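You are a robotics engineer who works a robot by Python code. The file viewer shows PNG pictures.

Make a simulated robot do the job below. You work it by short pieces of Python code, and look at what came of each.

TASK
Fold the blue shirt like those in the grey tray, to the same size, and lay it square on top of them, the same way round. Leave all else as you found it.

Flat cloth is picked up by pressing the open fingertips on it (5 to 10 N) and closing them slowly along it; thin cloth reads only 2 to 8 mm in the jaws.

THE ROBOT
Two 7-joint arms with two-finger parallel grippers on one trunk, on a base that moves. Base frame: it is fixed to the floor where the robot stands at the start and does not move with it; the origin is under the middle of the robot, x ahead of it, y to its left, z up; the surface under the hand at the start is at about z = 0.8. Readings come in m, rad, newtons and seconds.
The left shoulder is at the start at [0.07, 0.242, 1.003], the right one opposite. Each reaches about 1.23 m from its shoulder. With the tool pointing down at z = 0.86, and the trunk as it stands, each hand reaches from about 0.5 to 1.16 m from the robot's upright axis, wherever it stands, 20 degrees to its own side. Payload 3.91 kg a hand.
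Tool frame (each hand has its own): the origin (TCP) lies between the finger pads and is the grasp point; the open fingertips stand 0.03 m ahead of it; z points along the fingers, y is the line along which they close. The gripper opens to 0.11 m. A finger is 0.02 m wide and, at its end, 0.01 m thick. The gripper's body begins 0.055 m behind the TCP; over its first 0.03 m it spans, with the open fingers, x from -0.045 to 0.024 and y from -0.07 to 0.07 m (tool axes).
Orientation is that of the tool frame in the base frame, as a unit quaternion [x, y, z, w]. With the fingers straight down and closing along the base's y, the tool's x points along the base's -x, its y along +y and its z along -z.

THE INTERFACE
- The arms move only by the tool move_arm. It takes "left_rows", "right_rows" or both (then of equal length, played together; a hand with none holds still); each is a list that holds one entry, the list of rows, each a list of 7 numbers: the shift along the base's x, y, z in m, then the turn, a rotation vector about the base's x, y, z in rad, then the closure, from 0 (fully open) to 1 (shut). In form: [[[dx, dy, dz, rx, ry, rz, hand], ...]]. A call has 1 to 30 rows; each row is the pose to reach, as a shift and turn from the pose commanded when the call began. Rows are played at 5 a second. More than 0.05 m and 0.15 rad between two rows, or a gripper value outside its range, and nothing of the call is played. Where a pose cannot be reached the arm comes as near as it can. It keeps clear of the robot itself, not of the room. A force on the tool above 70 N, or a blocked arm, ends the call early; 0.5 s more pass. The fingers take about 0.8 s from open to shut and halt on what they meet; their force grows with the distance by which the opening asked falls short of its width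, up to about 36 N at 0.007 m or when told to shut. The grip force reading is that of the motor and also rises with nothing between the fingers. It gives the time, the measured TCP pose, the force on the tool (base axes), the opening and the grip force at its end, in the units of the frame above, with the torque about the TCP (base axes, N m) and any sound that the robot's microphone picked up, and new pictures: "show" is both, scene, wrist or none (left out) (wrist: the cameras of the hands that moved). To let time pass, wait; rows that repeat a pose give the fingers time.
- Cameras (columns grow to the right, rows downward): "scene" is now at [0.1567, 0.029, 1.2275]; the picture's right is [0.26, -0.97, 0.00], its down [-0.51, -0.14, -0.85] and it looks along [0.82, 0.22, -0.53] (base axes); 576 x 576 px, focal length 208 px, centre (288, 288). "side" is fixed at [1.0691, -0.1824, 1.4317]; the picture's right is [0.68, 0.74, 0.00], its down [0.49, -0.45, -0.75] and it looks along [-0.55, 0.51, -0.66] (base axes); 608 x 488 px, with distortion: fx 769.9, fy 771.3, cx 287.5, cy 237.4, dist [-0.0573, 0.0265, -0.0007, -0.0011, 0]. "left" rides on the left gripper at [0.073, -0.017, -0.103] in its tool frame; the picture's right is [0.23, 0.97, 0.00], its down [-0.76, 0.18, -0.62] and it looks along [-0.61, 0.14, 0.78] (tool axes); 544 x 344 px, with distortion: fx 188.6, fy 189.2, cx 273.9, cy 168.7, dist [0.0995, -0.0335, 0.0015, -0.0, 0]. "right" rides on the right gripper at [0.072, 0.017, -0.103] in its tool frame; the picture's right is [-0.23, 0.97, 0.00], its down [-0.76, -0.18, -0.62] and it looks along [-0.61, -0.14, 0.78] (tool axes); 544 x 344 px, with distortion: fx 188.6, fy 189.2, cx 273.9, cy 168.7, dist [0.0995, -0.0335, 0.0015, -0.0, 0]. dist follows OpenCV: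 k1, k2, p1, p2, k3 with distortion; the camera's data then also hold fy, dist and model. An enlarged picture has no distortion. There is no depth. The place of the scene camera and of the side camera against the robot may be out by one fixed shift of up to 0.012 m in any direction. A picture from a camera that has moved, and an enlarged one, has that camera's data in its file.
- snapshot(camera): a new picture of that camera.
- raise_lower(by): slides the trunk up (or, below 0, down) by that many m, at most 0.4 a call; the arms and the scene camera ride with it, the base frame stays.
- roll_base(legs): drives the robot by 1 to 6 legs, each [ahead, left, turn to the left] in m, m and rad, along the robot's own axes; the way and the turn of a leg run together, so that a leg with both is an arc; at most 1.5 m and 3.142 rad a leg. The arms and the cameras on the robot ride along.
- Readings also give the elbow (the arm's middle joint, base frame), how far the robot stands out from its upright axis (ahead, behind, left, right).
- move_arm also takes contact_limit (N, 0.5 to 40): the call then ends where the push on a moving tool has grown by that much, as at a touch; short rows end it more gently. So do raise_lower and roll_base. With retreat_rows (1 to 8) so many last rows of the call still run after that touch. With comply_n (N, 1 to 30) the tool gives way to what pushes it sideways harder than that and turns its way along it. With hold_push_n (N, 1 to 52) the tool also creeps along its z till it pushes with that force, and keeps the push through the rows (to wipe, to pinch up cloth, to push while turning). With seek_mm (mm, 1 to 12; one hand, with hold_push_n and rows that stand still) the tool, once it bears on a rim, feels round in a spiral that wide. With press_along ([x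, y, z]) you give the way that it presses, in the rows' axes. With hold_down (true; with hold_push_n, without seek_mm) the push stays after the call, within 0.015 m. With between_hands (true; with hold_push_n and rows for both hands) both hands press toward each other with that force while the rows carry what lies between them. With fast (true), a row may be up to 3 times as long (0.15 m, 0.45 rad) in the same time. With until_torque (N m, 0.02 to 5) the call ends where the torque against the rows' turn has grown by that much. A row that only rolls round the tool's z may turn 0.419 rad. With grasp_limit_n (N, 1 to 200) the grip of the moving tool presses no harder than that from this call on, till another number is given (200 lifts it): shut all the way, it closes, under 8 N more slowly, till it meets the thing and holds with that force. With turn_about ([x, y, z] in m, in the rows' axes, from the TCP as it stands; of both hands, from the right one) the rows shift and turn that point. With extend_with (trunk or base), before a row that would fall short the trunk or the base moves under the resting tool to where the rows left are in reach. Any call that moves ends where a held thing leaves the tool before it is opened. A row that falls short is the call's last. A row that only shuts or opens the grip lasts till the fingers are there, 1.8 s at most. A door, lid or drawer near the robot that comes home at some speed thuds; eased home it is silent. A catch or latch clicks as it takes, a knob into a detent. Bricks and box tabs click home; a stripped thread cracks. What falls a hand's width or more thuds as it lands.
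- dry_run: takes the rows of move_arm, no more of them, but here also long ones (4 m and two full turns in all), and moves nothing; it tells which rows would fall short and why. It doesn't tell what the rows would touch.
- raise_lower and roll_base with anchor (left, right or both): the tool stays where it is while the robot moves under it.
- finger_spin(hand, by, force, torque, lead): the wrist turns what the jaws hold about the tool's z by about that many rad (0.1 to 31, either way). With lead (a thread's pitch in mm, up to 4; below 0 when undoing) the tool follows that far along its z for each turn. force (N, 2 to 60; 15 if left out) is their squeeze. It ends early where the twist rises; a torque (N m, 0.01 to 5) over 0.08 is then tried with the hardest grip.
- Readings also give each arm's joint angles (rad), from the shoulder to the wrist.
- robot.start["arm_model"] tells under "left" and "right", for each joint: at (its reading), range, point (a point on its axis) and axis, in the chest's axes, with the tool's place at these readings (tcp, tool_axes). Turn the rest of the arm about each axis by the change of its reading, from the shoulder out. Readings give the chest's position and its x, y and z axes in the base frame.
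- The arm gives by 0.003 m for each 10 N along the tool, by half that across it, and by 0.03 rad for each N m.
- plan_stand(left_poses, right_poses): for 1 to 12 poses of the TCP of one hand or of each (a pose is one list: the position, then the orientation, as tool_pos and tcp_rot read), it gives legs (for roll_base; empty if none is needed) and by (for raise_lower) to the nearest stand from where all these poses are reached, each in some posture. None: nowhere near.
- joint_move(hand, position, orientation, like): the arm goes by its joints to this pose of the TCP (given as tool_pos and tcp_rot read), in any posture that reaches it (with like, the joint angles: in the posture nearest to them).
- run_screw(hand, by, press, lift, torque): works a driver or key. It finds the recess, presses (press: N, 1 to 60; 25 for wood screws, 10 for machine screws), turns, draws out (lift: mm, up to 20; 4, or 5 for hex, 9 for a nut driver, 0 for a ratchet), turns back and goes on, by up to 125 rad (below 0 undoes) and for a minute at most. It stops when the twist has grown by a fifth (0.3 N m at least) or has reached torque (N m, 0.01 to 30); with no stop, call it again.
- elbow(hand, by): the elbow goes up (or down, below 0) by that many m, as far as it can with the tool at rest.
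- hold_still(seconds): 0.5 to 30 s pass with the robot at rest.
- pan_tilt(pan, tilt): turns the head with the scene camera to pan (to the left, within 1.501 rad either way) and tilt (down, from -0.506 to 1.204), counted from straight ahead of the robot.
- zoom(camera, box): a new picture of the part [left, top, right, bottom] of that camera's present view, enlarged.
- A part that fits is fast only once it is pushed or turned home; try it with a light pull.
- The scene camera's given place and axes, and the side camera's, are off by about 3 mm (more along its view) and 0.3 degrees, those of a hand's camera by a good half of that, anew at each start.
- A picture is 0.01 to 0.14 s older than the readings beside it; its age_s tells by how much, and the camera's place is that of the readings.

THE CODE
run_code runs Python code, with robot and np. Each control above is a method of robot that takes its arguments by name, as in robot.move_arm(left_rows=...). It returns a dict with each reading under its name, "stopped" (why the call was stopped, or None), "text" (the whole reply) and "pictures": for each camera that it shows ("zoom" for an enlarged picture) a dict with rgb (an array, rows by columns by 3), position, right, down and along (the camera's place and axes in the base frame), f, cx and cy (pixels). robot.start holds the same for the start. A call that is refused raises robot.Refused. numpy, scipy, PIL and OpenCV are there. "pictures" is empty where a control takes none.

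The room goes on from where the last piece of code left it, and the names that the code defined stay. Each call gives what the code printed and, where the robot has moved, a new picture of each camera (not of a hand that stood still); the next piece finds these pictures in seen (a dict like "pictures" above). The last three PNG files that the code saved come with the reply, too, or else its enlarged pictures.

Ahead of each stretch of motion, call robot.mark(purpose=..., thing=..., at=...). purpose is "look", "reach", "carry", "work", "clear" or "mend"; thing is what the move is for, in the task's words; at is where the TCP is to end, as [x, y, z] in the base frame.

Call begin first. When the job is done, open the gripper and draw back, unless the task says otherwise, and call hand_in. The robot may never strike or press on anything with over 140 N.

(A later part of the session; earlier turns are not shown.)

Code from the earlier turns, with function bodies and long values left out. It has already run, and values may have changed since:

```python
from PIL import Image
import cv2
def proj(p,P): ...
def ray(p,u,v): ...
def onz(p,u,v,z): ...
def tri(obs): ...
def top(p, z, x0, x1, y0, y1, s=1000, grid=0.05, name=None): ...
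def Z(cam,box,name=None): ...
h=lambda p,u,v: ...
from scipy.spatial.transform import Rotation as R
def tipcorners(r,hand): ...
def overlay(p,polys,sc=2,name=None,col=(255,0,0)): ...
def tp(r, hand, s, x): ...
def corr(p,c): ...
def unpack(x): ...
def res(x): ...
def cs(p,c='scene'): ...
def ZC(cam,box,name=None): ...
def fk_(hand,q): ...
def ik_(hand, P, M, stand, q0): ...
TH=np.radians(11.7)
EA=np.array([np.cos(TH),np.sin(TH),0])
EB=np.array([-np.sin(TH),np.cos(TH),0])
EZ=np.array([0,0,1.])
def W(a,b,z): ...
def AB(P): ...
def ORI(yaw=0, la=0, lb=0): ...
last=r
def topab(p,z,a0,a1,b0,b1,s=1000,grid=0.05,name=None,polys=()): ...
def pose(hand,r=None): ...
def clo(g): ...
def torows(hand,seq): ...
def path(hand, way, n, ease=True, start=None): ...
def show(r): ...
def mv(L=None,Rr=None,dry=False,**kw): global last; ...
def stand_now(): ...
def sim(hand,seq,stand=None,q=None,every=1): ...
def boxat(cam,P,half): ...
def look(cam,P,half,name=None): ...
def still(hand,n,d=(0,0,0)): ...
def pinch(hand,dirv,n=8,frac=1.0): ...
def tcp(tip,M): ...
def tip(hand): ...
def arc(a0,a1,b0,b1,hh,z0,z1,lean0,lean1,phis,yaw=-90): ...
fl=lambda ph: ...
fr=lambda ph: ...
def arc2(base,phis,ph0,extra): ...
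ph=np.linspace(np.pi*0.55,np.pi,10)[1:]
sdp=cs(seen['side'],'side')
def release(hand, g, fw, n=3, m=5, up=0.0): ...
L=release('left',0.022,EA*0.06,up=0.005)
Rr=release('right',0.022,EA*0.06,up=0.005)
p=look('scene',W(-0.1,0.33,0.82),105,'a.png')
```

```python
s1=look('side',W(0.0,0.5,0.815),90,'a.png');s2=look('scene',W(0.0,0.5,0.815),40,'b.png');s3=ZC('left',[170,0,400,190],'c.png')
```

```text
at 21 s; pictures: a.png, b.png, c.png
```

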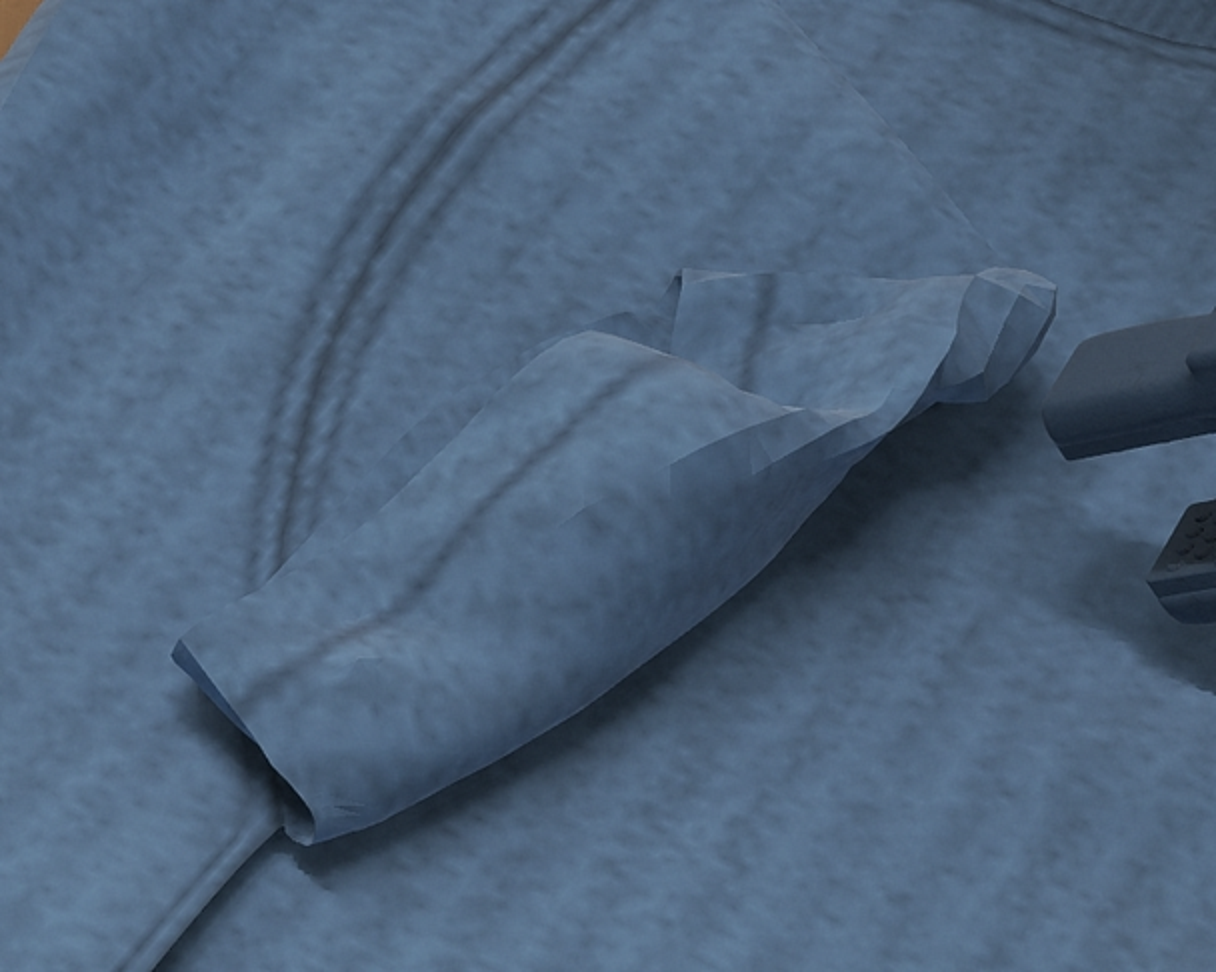

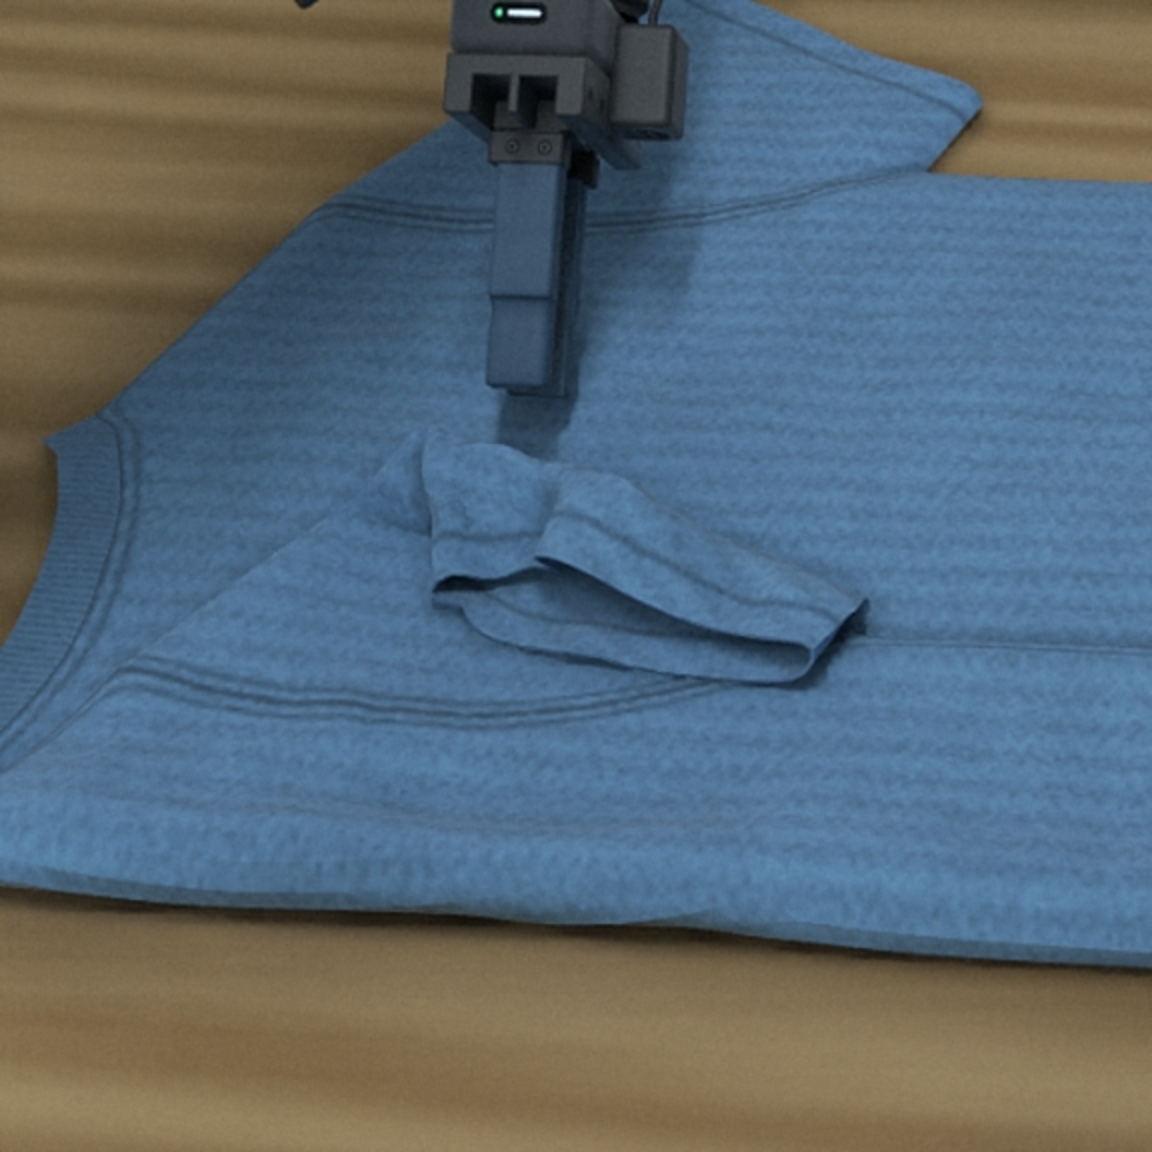

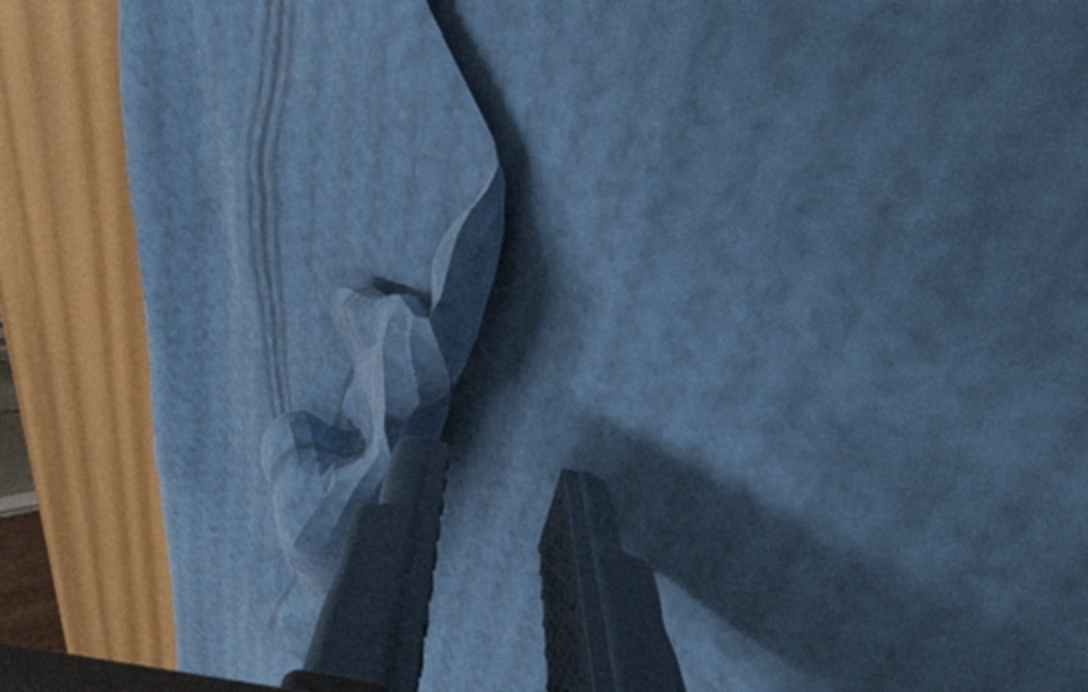

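```python
for k,o in {'cuff top':[h(s1,590,331),h(s2,537,558)],'tip':[h(s1,682,270),h(s2,436,580)],'low':[h(s1,176,648),h(s2,812,648)],'roll':[h(s1,310,843),h(s2,866,600)],'seam':[h(s1,282,560),h(s2,680,690)]}.items():
    X,e=tri(o);print(k,AB(X),e)
def STAND(a,b,hd,z=1.252):
    P=W(a,b,0);return (P[0],P[1],TH+np.radians(hd),z)
def test(stand,Ls,Rs):
    print('stand',np.round(stand,3))
    for hand,ss in(('left',Ls),('right',Rs)):
        q=np.array(last[hand+'_joint angles'])
        for (a,b,z,yaw,la,lb) in ss:
            M=ORI(yaw,la,lb);q,e,pt=ik_(hand,tcp(W(a,b,z),M),M,stand,q)
            print(' ',hand,(a,b,z,yaw,la,lb),'err',round(e,3),q.round(2),'el',AB(pt[3]).round(2))
farL=[(0.315,0.48,0.803,-123,0,0),(0.15,0.48,0.95,-123,-25,0),(0.0,0.48,0.83,-123,-55,0)]
farR=[(0.22,0.025,0.803,-90,0,0),(0.09,0.025,0.82,-90,-45,0)]
test(STAND(-0.72,0.25,0),farL,farR)
```

```text
cuff top [-0.0114  0.5115  0.8355] [array([ 2.1, -2. ]), array([1. , 1.2])]
tip [-0.0085  0.5458  0.822 ] [array([ 1.2, -1.2]), array([0.6, 0.7])]
low [-0.0368  0.4224  0.8266] [array([ 3.5, -3. ]), array([1.7, 1.6])]
roll [-0.0055  0.4091  0.8167] [array([ 4.7, -4. ]), array([2.1, 2. ])]
seam [-0.0375  0.4641  0.8072] [array([ 3.1, -2.8]), array([1.6, 1.6])]
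stand [ 0.157 -0.032  0.204  1.252]
  left (0.315, 0.48, 0.803, -123, 0, 0) err 0.0 [ 1.45  0.31 -1.94  0.72  1.82 -1.23 -1.76] el [-0.14  0.62  1.18]
  left (0.15, 0.48, 0.95, -123, -25, 0) err 0.0 [ 1.81  0.74 -2.11  1.75  1.26 -0.95 -0.99] el [-0.25  0.83  1.34]
  left (0.0, 0.48, 0.83, -123, -55, 0) err 0.0 [ 1.49  0.9  -2.16  2.15  0.06 -1.14 -0.25] el [-0.3   0.89  1.21]
  right (0.22, 0.025, 0.803, -90, 0, 0) err 0.0 [ 1.48  0.51 -1.91  1.17 -1.49  1.2  -0.92] el [-0.17 -0.23  1.2 ]
  right (0.09, 0.025, 0.82, -90, -45, 0) err 0.0 [ 1.47  0.83 -2.01  1.93 -2.73  0.99  0.07] el [-0.27 -0.37  1.2 ]
at 21 s; pictures: none, as the robot has not moved
```

```python
def wp(t,a,b,z,yaw,la=0,lb=0,g=0.0):
    M=ORI(yaw,la,lb);return (t,tcp(W(a,b,z),M),M,clo(g))
L=path('left',[wp(0.15,0.045,0.535,0.865,-93,35,0,0.012),wp(0.36,-0.055,0.538,0.855,-105,8,0,0.004),wp(0.5,-0.058,0.536,0.8105,-110,0,0,0.004),wp(0.7,0.02,0.510,0.8105,-110,0,0,0.004),wp(0.9,0.105,0.482,0.812,-112,0,0,0.004),wp(1,0.135,0.475,0.845,-115,0,0,0.004)],26,ease=False)
Rr=path('right',[wp(0.4,0.0,0.03,0.87,-90,25,0,0.03),wp(1,0.045,0.055,0.89,-90,0,0,0.045)],26)
mv(L,Rr,dry=True)
robot.mark(purpose='mend',thing='blue shirt: smooth the rolled cuff',at=list(map(float,L[-1][0])))
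r=mv(L,Rr,show='none')
s1=look('side',W(0.0,0.5,0.815),130,'a.png');p=look('scene',W(-0.05,0.33,0.82),105,'b.png');
```

```text
left_rows max step 0.028 0.111
right_rows max step 0.006 0.04
every row is in reach
left ab [0.1331 0.4752 0.8763] F [-0.1, -0.3, 0.1] gap 0.0043 gf 0.0 elbow [-0.26  0.76  1.25] q [ 1.58  0.7  -1.95  1.24  1.7  -1.21 -1.28]
right ab [0.0424 0.0552 0.9211] F [-0.2, -0.1, -0.2] gap 0.0454 gf 0.0 elbow [-0.38 -0.21  1.25] q [ 1.59  0.38 -1.86  1.25 -1.47  1.29 -0.92]
t 27.8 stopped None chest [0.0152, 0.0022, 1.2526]
["left joints allow a turn about the tool's z of: [1.571, -4.363]", "right joints allow a turn about the tool's z of: [4.014, -1.92]"]
at 28 s; pictures: scene, right, left, side, a.png, b.png
```

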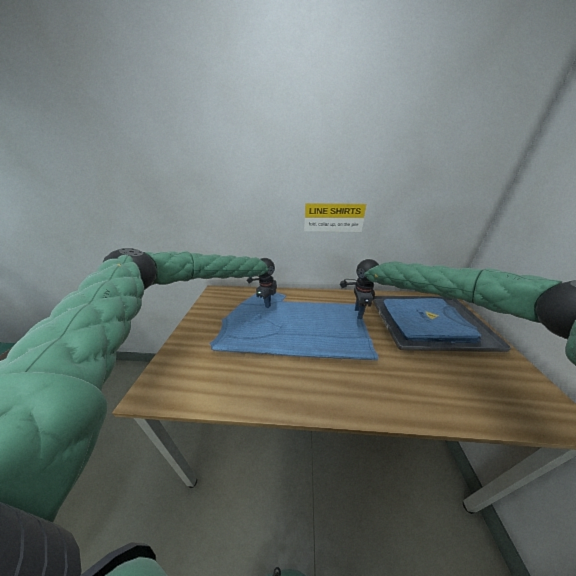

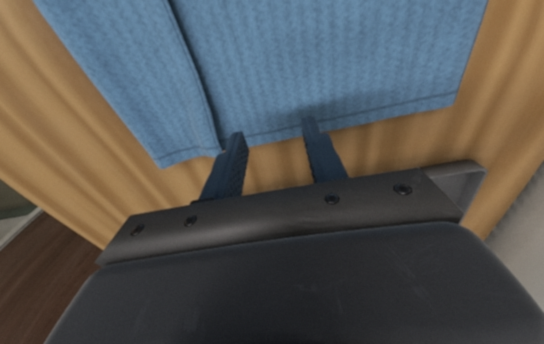

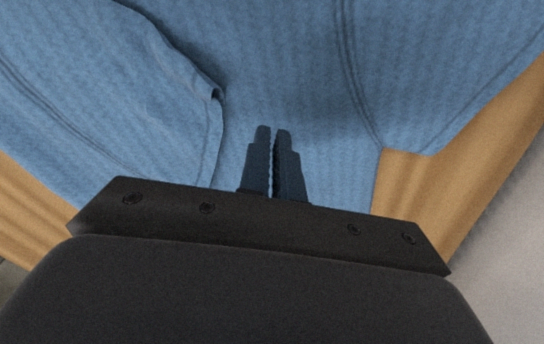

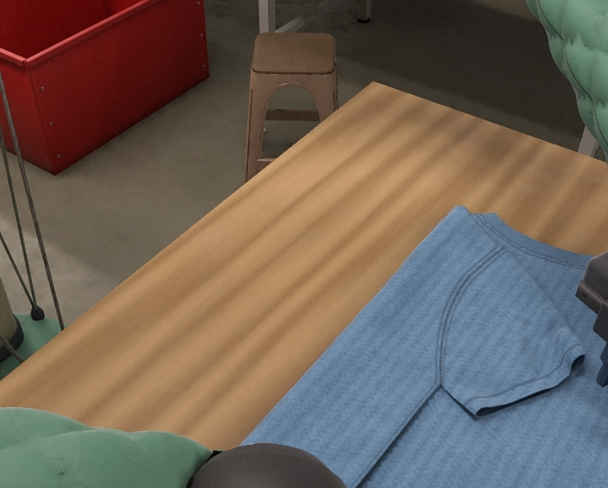

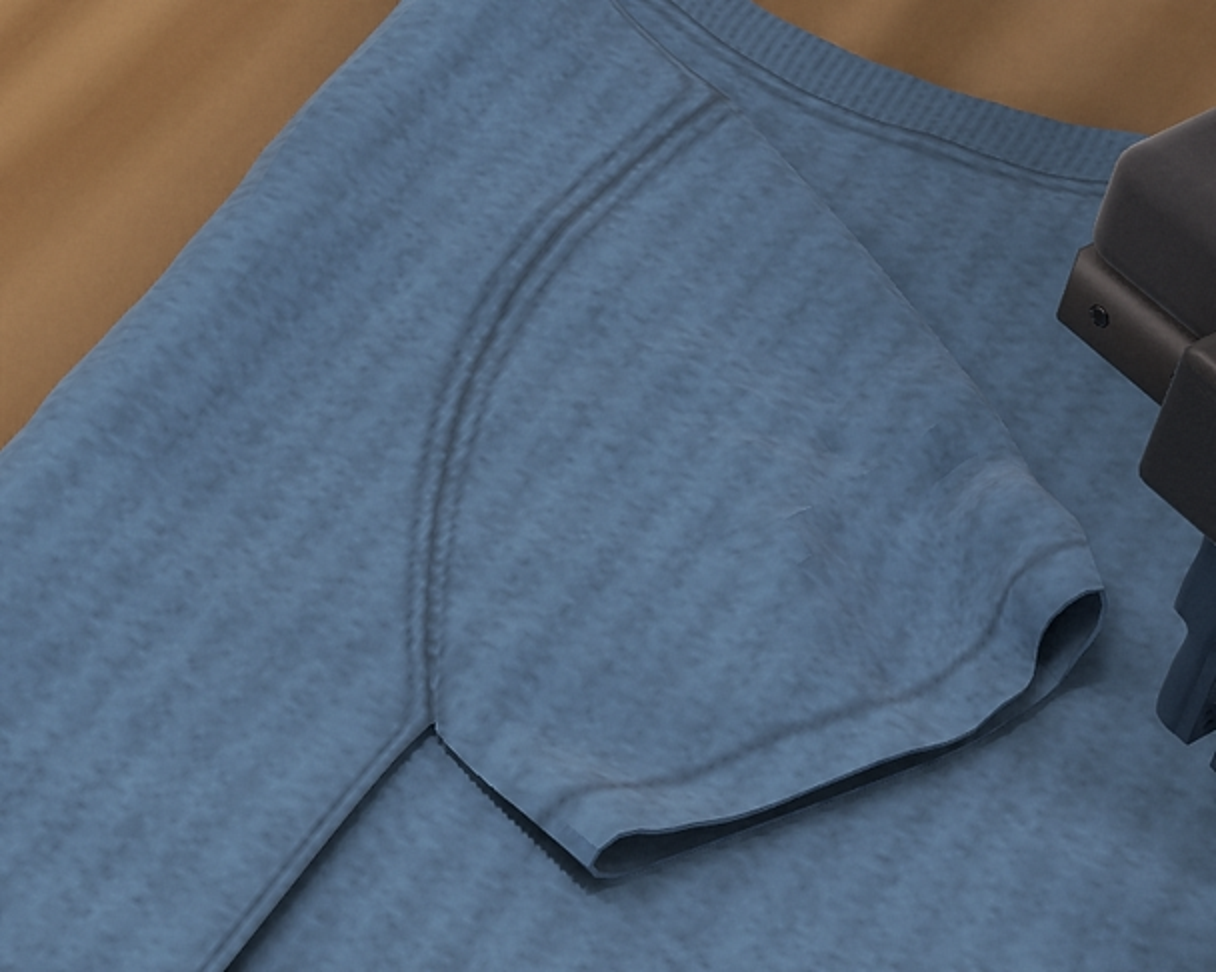

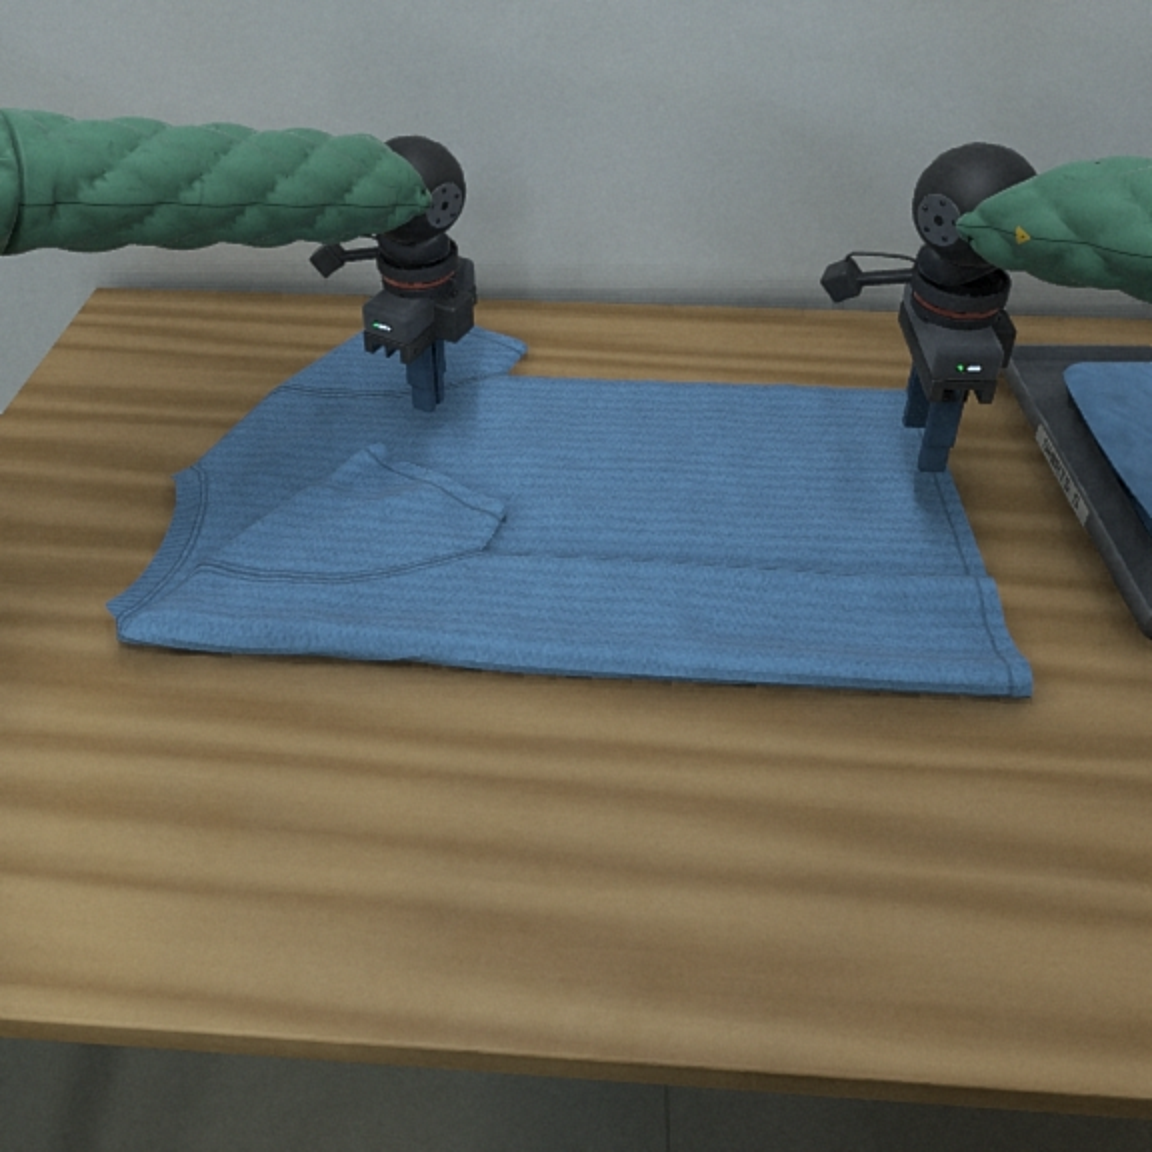

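```python
print(last['time'],last['robot x, y, heading'])
topab(p,0.805,-0.25,0.42,-0.1,0.8,s=1200,name='a.png')
hemFar=[(0.10,0.03,0.805,0,0,0),(0.10,0.34,1.0,0,0,20),(0.10,0.64,0.83,0,0,40)]
hemNear=[(-0.07,0.03,0.805,0,0,0),(-0.07,0.34,1.0,0,0,20),(-0.07,0.64,0.83,0,0,40)]
st1=STAND(-0.70,0.28,-11.5)
print('far fold');test(st1,farL,farR)
print('L far');test(st1,hemFar,hemNear)
print('L near');test(st1,hemNear,hemFar)
st2=STAND(-0.70,0.30,0)
print('square: far fold');test(st2,farL,farR)
print('L far');test(st2,hemFar,hemNear)
print('L near');test(st2,hemNear,hemFar)
```

```text
27.8 [0.0031, -0.002, 0.004]
far fold
stand [0.17  0.001 0.003 1.252]
  left (0.315, 0.48, 0.803, -123, 0, 0) err 0.0 [ 1.49  0.65 -1.94  1.06  1.73 -1.18 -1.56] el [-0.09  0.71  1.21]
  left (0.15, 0.48, 0.95, -123, -25, 0) err 0.0 [ 1.78  1.03 -2.05  1.92  1.14 -1.08 -0.9 ] el [-0.2   0.88  1.3 ]
  left (0.0, 0.48, 0.83, -123, -55, 0) err 0.0 [ 1.44  1.11 -2.16  2.27  0.   -1.26 -0.21] el [-0.24  0.91  1.2 ]
  right (0.22, 0.025, 0.803, -90, 0, 0) err 0.0 [ 1.46  0.29 -1.89  1.05 -1.48  1.23 -1.01] el [-0.2  -0.2   1.19]
  right (0.09, 0.025, 0.82, -90, -45, 0) err 0.0 [ 1.46  0.65 -1.99  1.86 -2.69  0.93 -0.01] el [-0.31 -0.36  1.19]
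L far
stand [0.17  0.001 0.003 1.252]
  left (0.1, 0.03, 0.805, 0, 0, 0) err 0.0 [ 1.54  0.19 -2.    1.32  1.67 -1.14  1.31] el [-0.05  0.46  1.23]
  left (0.1, 0.34, 1.0, 0, 0, 20) err 0.0 [ 1.74  0.91 -1.89  1.82  1.82 -1.06  1.02] el [-0.16  0.83  1.31]
  left (0.1, 0.64, 0.83, 0, 0, 40) err 0.0 [ 1.38  1.29 -1.84  1.57  2.3  -0.92  0.08] el [-0.31  0.97  1.21]
  right (-0.07, 0.03, 0.805, 0, 0, 0) err 0.0 [ 1.55  0.65 -2.01  1.92 -1.74  1.16 -2.04] el [-0.31 -0.36  1.23]
  right (-0.07, 0.34, 1.0, 0, 0, 20) err 0.0 [ 1.75  0.02 -1.85  1.73 -1.46  1.63 -1.68] el [-0.16 -0.06  1.34]
  right (-0.07, 0.64, 0.83, 0, 0, 40) err 0.126 [ 1.18 -0.35 -1.66  1.27 -2.04  1.96 -1.73] el [-0.2   0.15  1.07]
L near
stand [0.17  0.001 0.003 1.252]
  left (-0.07, 0.03, 0.805, 0, 0, 0) err 0.0 [ 1.54  0.24 -1.98  1.71  1.49 -1.16  1.69] el [-0.05  0.49  1.23]
  left (-0.07, 0.34, 1.0, 0, 0, 20) err 0.0 [ 1.77  1.05 -1.91  2.22  1.64 -1.04  1.32] el [-0.21  0.89  1.3 ]
  left (-0.07, 0.64, 0.83, 0, 0, 40) err 0.0 [ 1.51  1.55 -2.04  1.95  2.16 -0.79  0.17] el [-0.44  1.02  1.24]
  right (0.1, 0.03, 0.805, 0, 0, 0) err 0.0 [ 1.5   0.47 -1.92  1.47 -1.59  1.2  -2.33] el [-0.25 -0.28  1.21]
  right (0.1, 0.34, 1.0, 0, 0, 20) err 0.0 [ 1.71 -0.08 -1.87  1.28 -1.49  1.63 -2.02] el [-0.15 -0.    1.32]
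  right (0.1, 0.64, 0.83, 0, 0, 40) err 0.203 [ 1.13 -0.35 -1.44  0.92 -2.32  1.96 -1.92] el [-0.19  0.15  1.09]
square: far fold
stand [0.166 0.021 0.204 1.252]
  left (0.315, 0.48, 0.803, -123, 0, 0) err 0.0 [ 1.45  0.31 -1.9   0.83  1.75 -1.23 -1.65] el [-0.12  0.67  1.18]
  left (0.15, 0.48, 0.95, -123, -25, 0) err 0.0 [ 1.77  0.7  -2.05  1.8   1.21 -1.02 -0.9 ] el [-0.21  0.86  1.33]
  left (0.0, 0.48, 0.83, -123, -55, 0) err 0.0 [ 1.47  0.82 -2.14  2.18  0.08 -1.25 -0.22] el [-0.25  0.91  1.2 ]
  right (0.22, 0.025, 0.803, -90, 0, 0) err 0.0 [ 1.49  0.6  -1.92  1.24 -1.5   1.19 -0.93] el [-0.17 -0.22  1.21]
  right (0.09, 0.025, 0.82, -90, -45, 0) err 0.0 [ 1.44  0.94 -1.99  1.97 -2.75  0.95  0.02] el [-0.3  -0.36  1.2 ]
L far
stand [0.166 0.021 0.204 1.252]
  left (0.1, 0.03, 0.805, 0, 0, 0) err 0.0 [ 1.5  -0.1  -1.96  1.1   1.69 -1.2   1.19] el [-0.11  0.45  1.2 ]
  left (0.1, 0.34, 1.0, 0, 0, 20) err 0.0 [ 1.67  0.62 -1.8   1.68  1.83 -1.09  0.98] el [-0.18  0.82  1.29]
  left (0.1, 0.64, 0.83, 0, 0, 40) err 0.0 [ 1.3   1.   -1.68  1.48  2.2  -0.99  0.16] el [-0.33  0.98  1.17]
  right (-0.07, 0.03, 0.805, 0, 0, 0) err 0.0 [ 1.58  0.94 -2.07  2.03 -1.79  1.14 -2.01] el [-0.29 -0.36  1.24]
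  right (-0.07, 0.34, 1.0, 0, 0, 20) err 0.0 [ 1.76  0.28 -1.88  1.88 -1.46  1.63 -1.59] el [-0.12 -0.06  1.35]
  right (-0.07, 0.64, 0.83, 0, 0, 40) err 0.027 [ 1.34 -0.35 -1.82  1.08 -1.75  1.96 -1.67] el [-0.16  0.28  1.13]
L near
stand [0.166 0.021 0.204 1.252]
  left (-0.07, 0.03, 0.805, 0, 0, 0) err 0.0 [ 1.51 -0.02 -1.94  1.55  1.52 -1.2   1.59] el [-0.1   0.49  1.21]
  left (-0.07, 0.34, 1.0, 0, 0, 20) err 0.0 [ 1.69  0.75 -1.81  2.1   1.66 -1.05  1.3 ] el [-0.22  0.88  1.3 ]
  left (-0.07, 0.64, 0.83, 0, 0, 40) err 0.0 [ 1.35  1.26 -1.82  1.9   2.09 -0.82  0.27] el [-0.44  1.04  1.2 ]
  right (0.1, 0.03, 0.805, 0, 0, 0) err 0.0 [ 1.53  0.77 -1.96  1.62 -1.62  1.16 -2.28] el [-0.22 -0.29  1.22]
  right (0.1, 0.34, 1.0, 0, 0, 20) err 0.0 [ 1.73  0.21 -1.9   1.47 -1.49  1.63 -1.92] el [-0.11 -0.02  1.33]
  right (0.1, 0.64, 0.83, 0, 0, 40) err 0.074 [ 1.18 -0.35 -1.43  0.76 -2.34  1.96 -2.07] el [-0.17  0.28  1.1 ]
at 28 s; pictures: a.png
```

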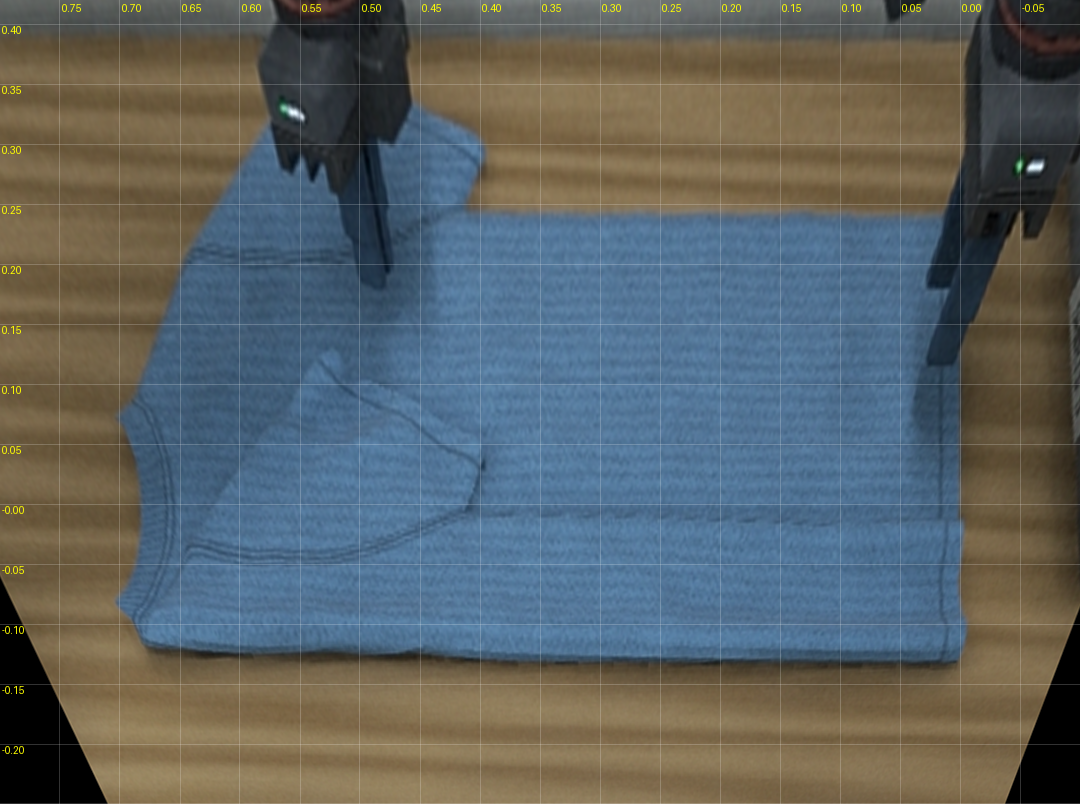

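```python
import time
def leg(a,b,hd):
    x,y,h0=last['robot x, y, heading'];T=W(a,b,0);dt=TH+np.radians(hd)-h0
    d=R.from_euler('z',-(h0+dt/2)).apply(T-[x,y,0])/np.sinc(dt/2/np.pi)
    return [float(d[0]),float(d[1]),float(dt)]
st3=STAND(-0.70,0.39,0);test(st3,farL,farR);test(st3,hemFar,hemNear)
lg=leg(-0.70,0.39,0);print(lg)
robot.mark(purpose='reach',thing='blue shirt: far sleeve and hem corner',at=list(map(float,W(0.315,0.48,0.845))))
last=robot.roll_base(legs=[lg],anchor='both');show(last);print(last['robot x, y, heading'],AB([*last['robot x, y, heading'][:2],0]))
p=look('scene',W(0.05,0.33,0.82),105,'b.png');topab(p,0.803,-0.25,0.42,-0.1,0.8,s=1200,name='a.png');
```

```text
stand [0.148 0.109 0.204 1.252]
  left (0.315, 0.48, 0.803, -123, 0, 0) err 0.0 [ 1.44  0.2  -1.9   0.77  1.75 -1.24 -1.58] el [-0.11  0.7   1.18]
  left (0.15, 0.48, 0.95, -123, -25, 0) err 0.0 [ 1.77  0.55 -2.05  1.76  1.22 -1.04 -0.79] el [-0.17  0.89  1.34]
  left (0.0, 0.48, 0.83, -123, -55, 0) err 0.0 [ 1.53  0.59 -2.2   2.14  0.17 -1.35 -0.09] el [-0.17  0.91  1.22]
  right (0.22, 0.025, 0.803, -90, 0, 0) err 0.0 [ 1.49  0.69 -1.92  1.22 -1.49  1.19 -1.05] el [-0.2  -0.17  1.21]
  right (0.09, 0.025, 0.82, -90, -45, 0) err 0.0 [ 1.41  1.08 -1.95  1.95 -2.73  0.83 -0.11] el [-0.36 -0.32  1.2 ]
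stand [0.148 0.109 0.204 1.252]
  left (0.1, 0.03, 0.805, 0, 0, 0) err 0.0 [ 1.45 -0.29 -1.95  0.85  1.72 -1.24  1.13] el [-0.13  0.44  1.18]
  left (0.1, 0.34, 1.0, 0, 0, 20) err 0.0 [ 1.66  0.47 -1.79  1.62  1.81 -1.08  1.08] el [-0.14  0.84  1.29]
  left (0.1, 0.64, 0.83, 0, 0, 40) err 0.0 [ 1.3   0.93 -1.67  1.55  2.11 -0.92  0.31] el [-0.3   1.04  1.16]
  right (-0.07, 0.03, 0.805, 0, 0, 0) err 0.0 [ 1.59  1.09 -2.07  2.01 -1.77  1.14 -2.18] el [-0.36 -0.32  1.24]
  right (-0.07, 0.34, 1.0, 0, 0, 20) err 0.0 [ 1.77  0.45 -1.9   1.99 -1.51  1.63 -1.65] el [-0.14 -0.06  1.35]
  right (-0.07, 0.64, 0.83, 0, 0, 40) err 0.0 [ 1.52 -0.29 -2.05  1.24 -1.49  1.82 -1.62] el [-0.13  0.33  1.21]
[0.15604017852775484, 0.09523178061648907, 0.20020352248333653]
left ab [0.1318 0.475  0.8769] F [-0.1, 0.0, 0.2] gap 0.0043 gf 0.0 elbow [-0.14  0.86  1.26] q [ 1.62  0.5  -1.98  1.57  1.6  -1.18 -0.94]
right ab [0.0424 0.0554 0.9208] F [-0.2, -0.1, -0.1] gap 0.0454 gf 0.1 elbow [-0.31 -0.28  1.27] q [ 1.68  0.98 -1.96  1.86 -1.61  1.25 -0.71]
t 32.1 stopped None chest [0.1581, 0.1099, 1.2517]
[0.1417, 0.1096, 0.207] [-0.7061  0.3921  0.    ]
at 32 s; pictures: scene, side, b.png, a.png
```

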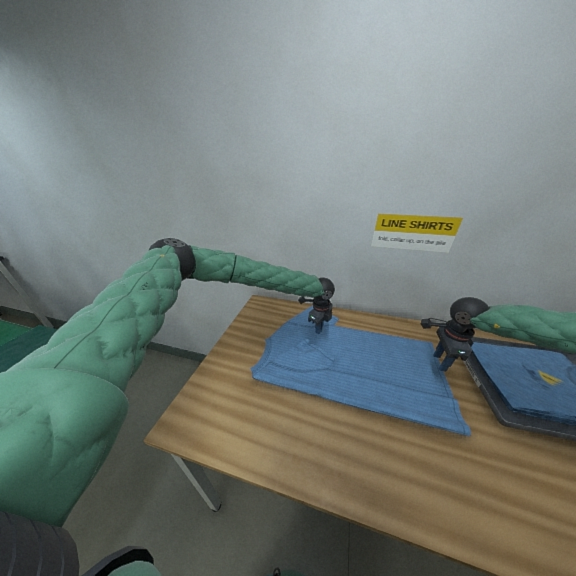

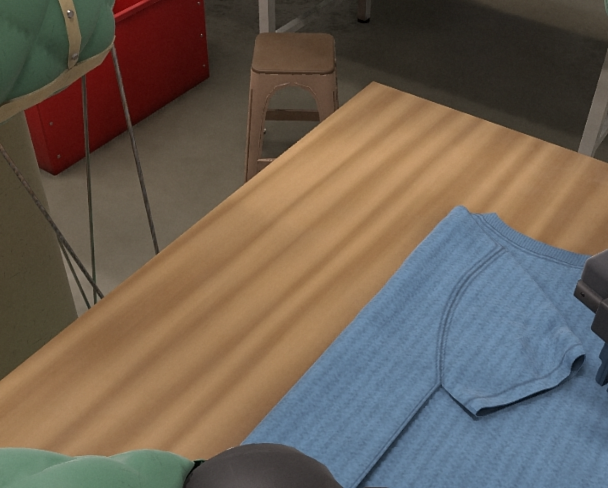

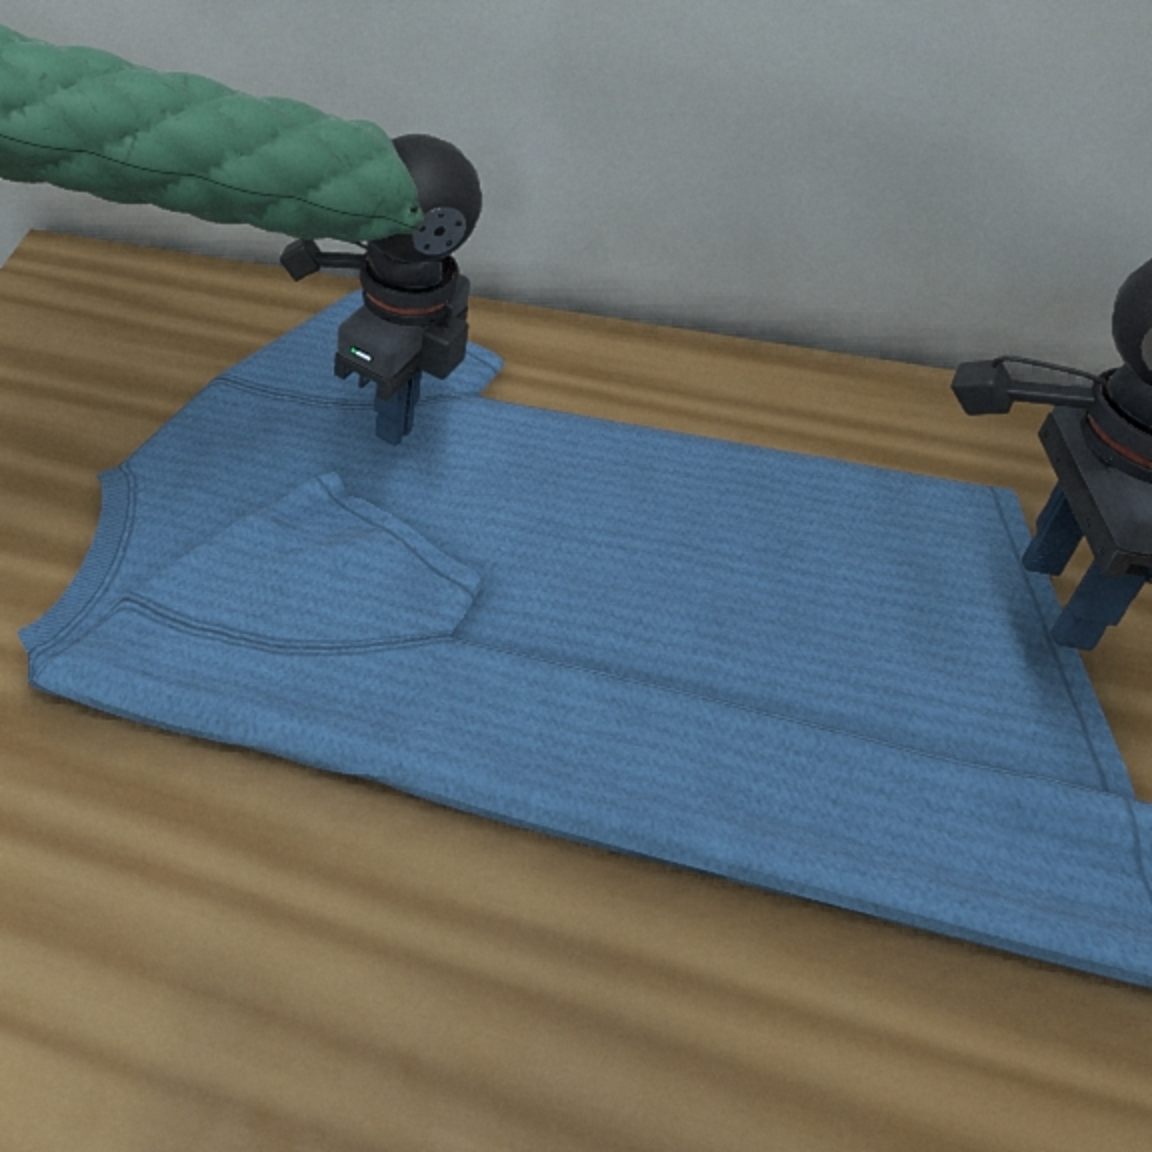

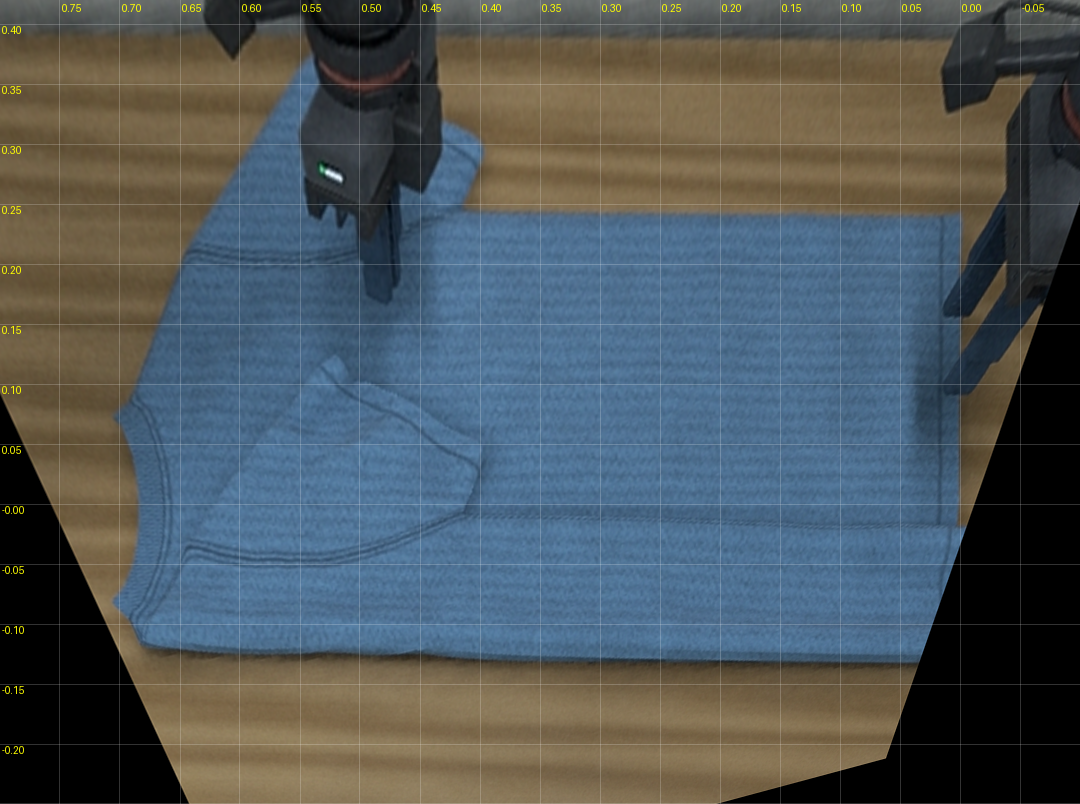

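```python
g=0.037
L=path('left',[wp(0.7,0.300,0.488,0.845,-122,0,0,g),wp(1,0.316,0.489,0.814,-123.7,0,0,g)],10)
Rr=path('right',[wp(0.7,0.200,0.028,0.85,-90,0,0,g),wp(1,0.2155,0.024,0.814,-90,0,0,g)],10)
mv(L,Rr,dry=True)
robot.mark(purpose='reach',thing='blue shirt: far sleeve and hem corner',at=list(map(float,L[-1][0])))
r=mv(L,Rr,show='none')
a=ZC('left',[150,40,400,200]);b=ZC('right',[150,40,400,200])
def sidebyside(ps,name):
    Image.fromarray(np.vstack([cv2.resize(q['rgb'],(1000,int(1000*q['rgb'].shape[0]/q['rgb'].shape[1])),interpolation=cv2.INTER_CUBIC) for q in ps])).save(name)
sidebyside([a,b],'a.png')
```

```text
left_rows max step 0.033 0.024
right_rows max step 0.031 0.003
every row is in reach
left ab [0.3165 0.4895 0.8434] F [0.0, -0.2, 0.0] gap 0.0363 gf 0.0 elbow [-0.1   0.74  1.2 ] q [ 1.48  0.26 -1.88  0.9   1.7  -1.25 -1.53]
right ab [0.2165 0.0268 0.8434] F [-0.1, -0.1, -0.1] gap 0.0364 gf 0.0 elbow [-0.21 -0.19  1.22] q [ 1.53  0.74 -1.92  1.31 -1.51  1.19 -1.01]
t 35.2 stopped None chest [0.1607, 0.1106, 1.2524]
["left joints allow a turn about the tool's z of: [1.396, -4.538]", "right joints allow a turn about the tool's z of: [4.014, -1.92]"]
at 35 s; pictures: scene, right, left, side, a.png
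```

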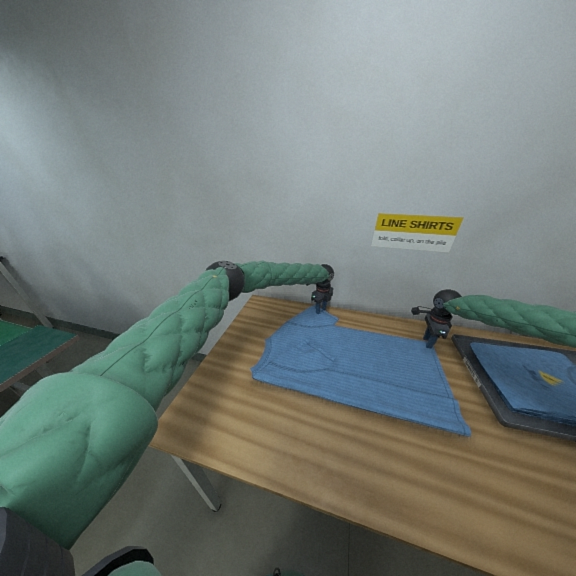

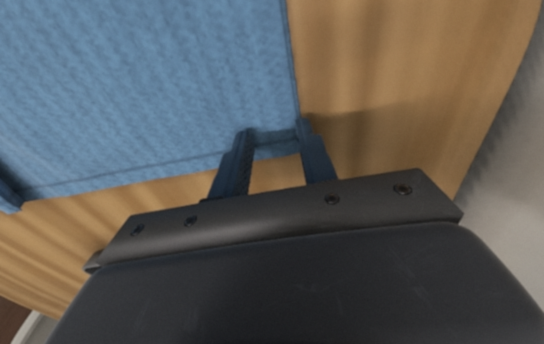

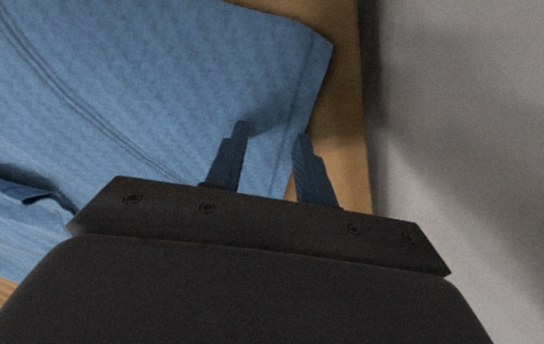

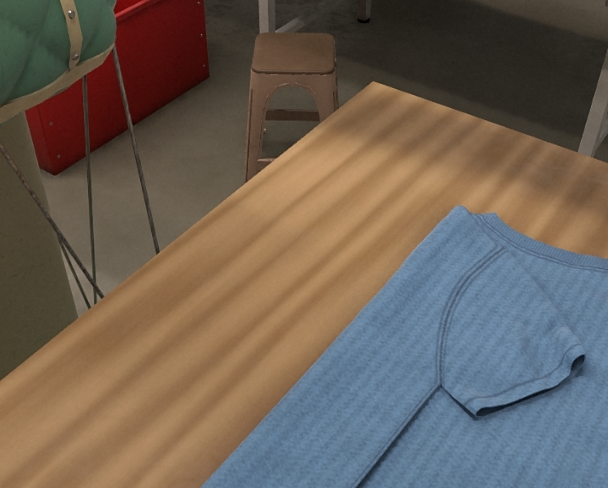

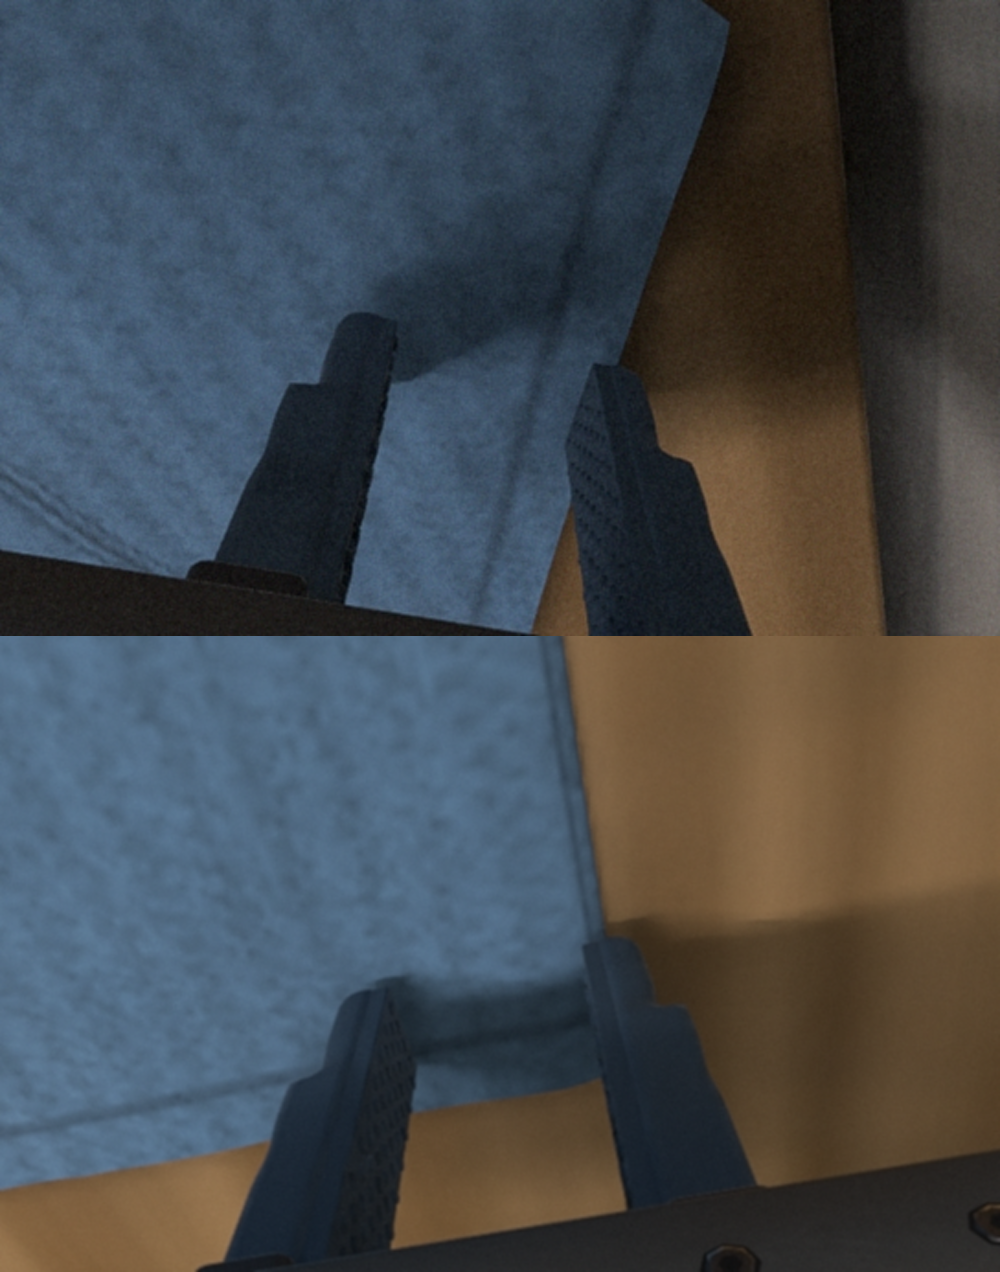

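```python
NS=-0.832*EA+0.555*EB
print(AB(onz(a,620*544/1000,363*544/1000,0.806)),AB(onz(b,604*544/1000,(940-636)*544/1000,0.804)))
robot.mark(purpose='work',thing='blue shirt: pinch far sleeve and hem corner',at=list(map(float,W(0.30,0.50,0.832))))
r=mv(still('left',5,NS*0.004-EZ*0.005),still('right',5,-EA*0.004-EB*0.002-EZ*0.005),hold_push_n=7,show='none')
if min(r['left_ft_force'][2],r['right_ft_force'][2])>4:
    r=mv(pinch('left',NS,7),pinch('right',-EA,7),hold_push_n=7,show='none')
a=ZC('left',[150,40,400,200]);b=ZC('right',[150,40,400,200]);sidebyside([a,b],'a.png')
```

```text
[0.3429 0.4805 0.806 ] [0.2407 0.0303 0.804 ]
left ab [0.313  0.491  0.8323] F [-0.4, -1.8, 7.8] gap 0.0364 gf 0.1 elbow [-0.11  0.74  1.19] q [ 1.47  0.26 -1.87  0.9   1.7  -1.24 -1.53]
right ab [0.2123 0.0241 0.8324] F [0.1, 0.3, 7.5] gap 0.0363 gf 0.1 elbow [-0.21 -0.19  1.22] q [ 1.51  0.74 -1.92  1.3  -1.52  1.18 -1.01]
t 36.4 stopped None chest [0.1585, 0.1103, 1.2528]
["left joints allow a turn about the tool's z of: [1.396, -4.538]", "right joints allow a turn about the tool's z of: [4.014, -1.92]"]
left ab [0.3009 0.4996 0.8325] F [0.7, -2.0, 6.3] gap 0.0035 gf 35.8 elbow [-0.11  0.76  1.19] q [ 1.47  0.3  -1.87  0.96  1.69 -1.23 -1.51]
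right ab [0.198  0.0242 0.8325] F [1.4, 1.3, 7.7] gap 0.0039 gf 35.9 elbow [-0.22 -0.2   1.22] q [ 1.52  0.76 -1.92  1.36 -1.53  1.18 -0.98]
t 38.7 stopped None chest [0.1587, 0.1106, 1.2526]
["left joints allow a turn about the tool's z of: [1.396, -4.538]", "right joints allow a turn about the tool's z of: [4.014, -1.92]"]
at 39 s; pictures: scene, right, left, side, a.png
```

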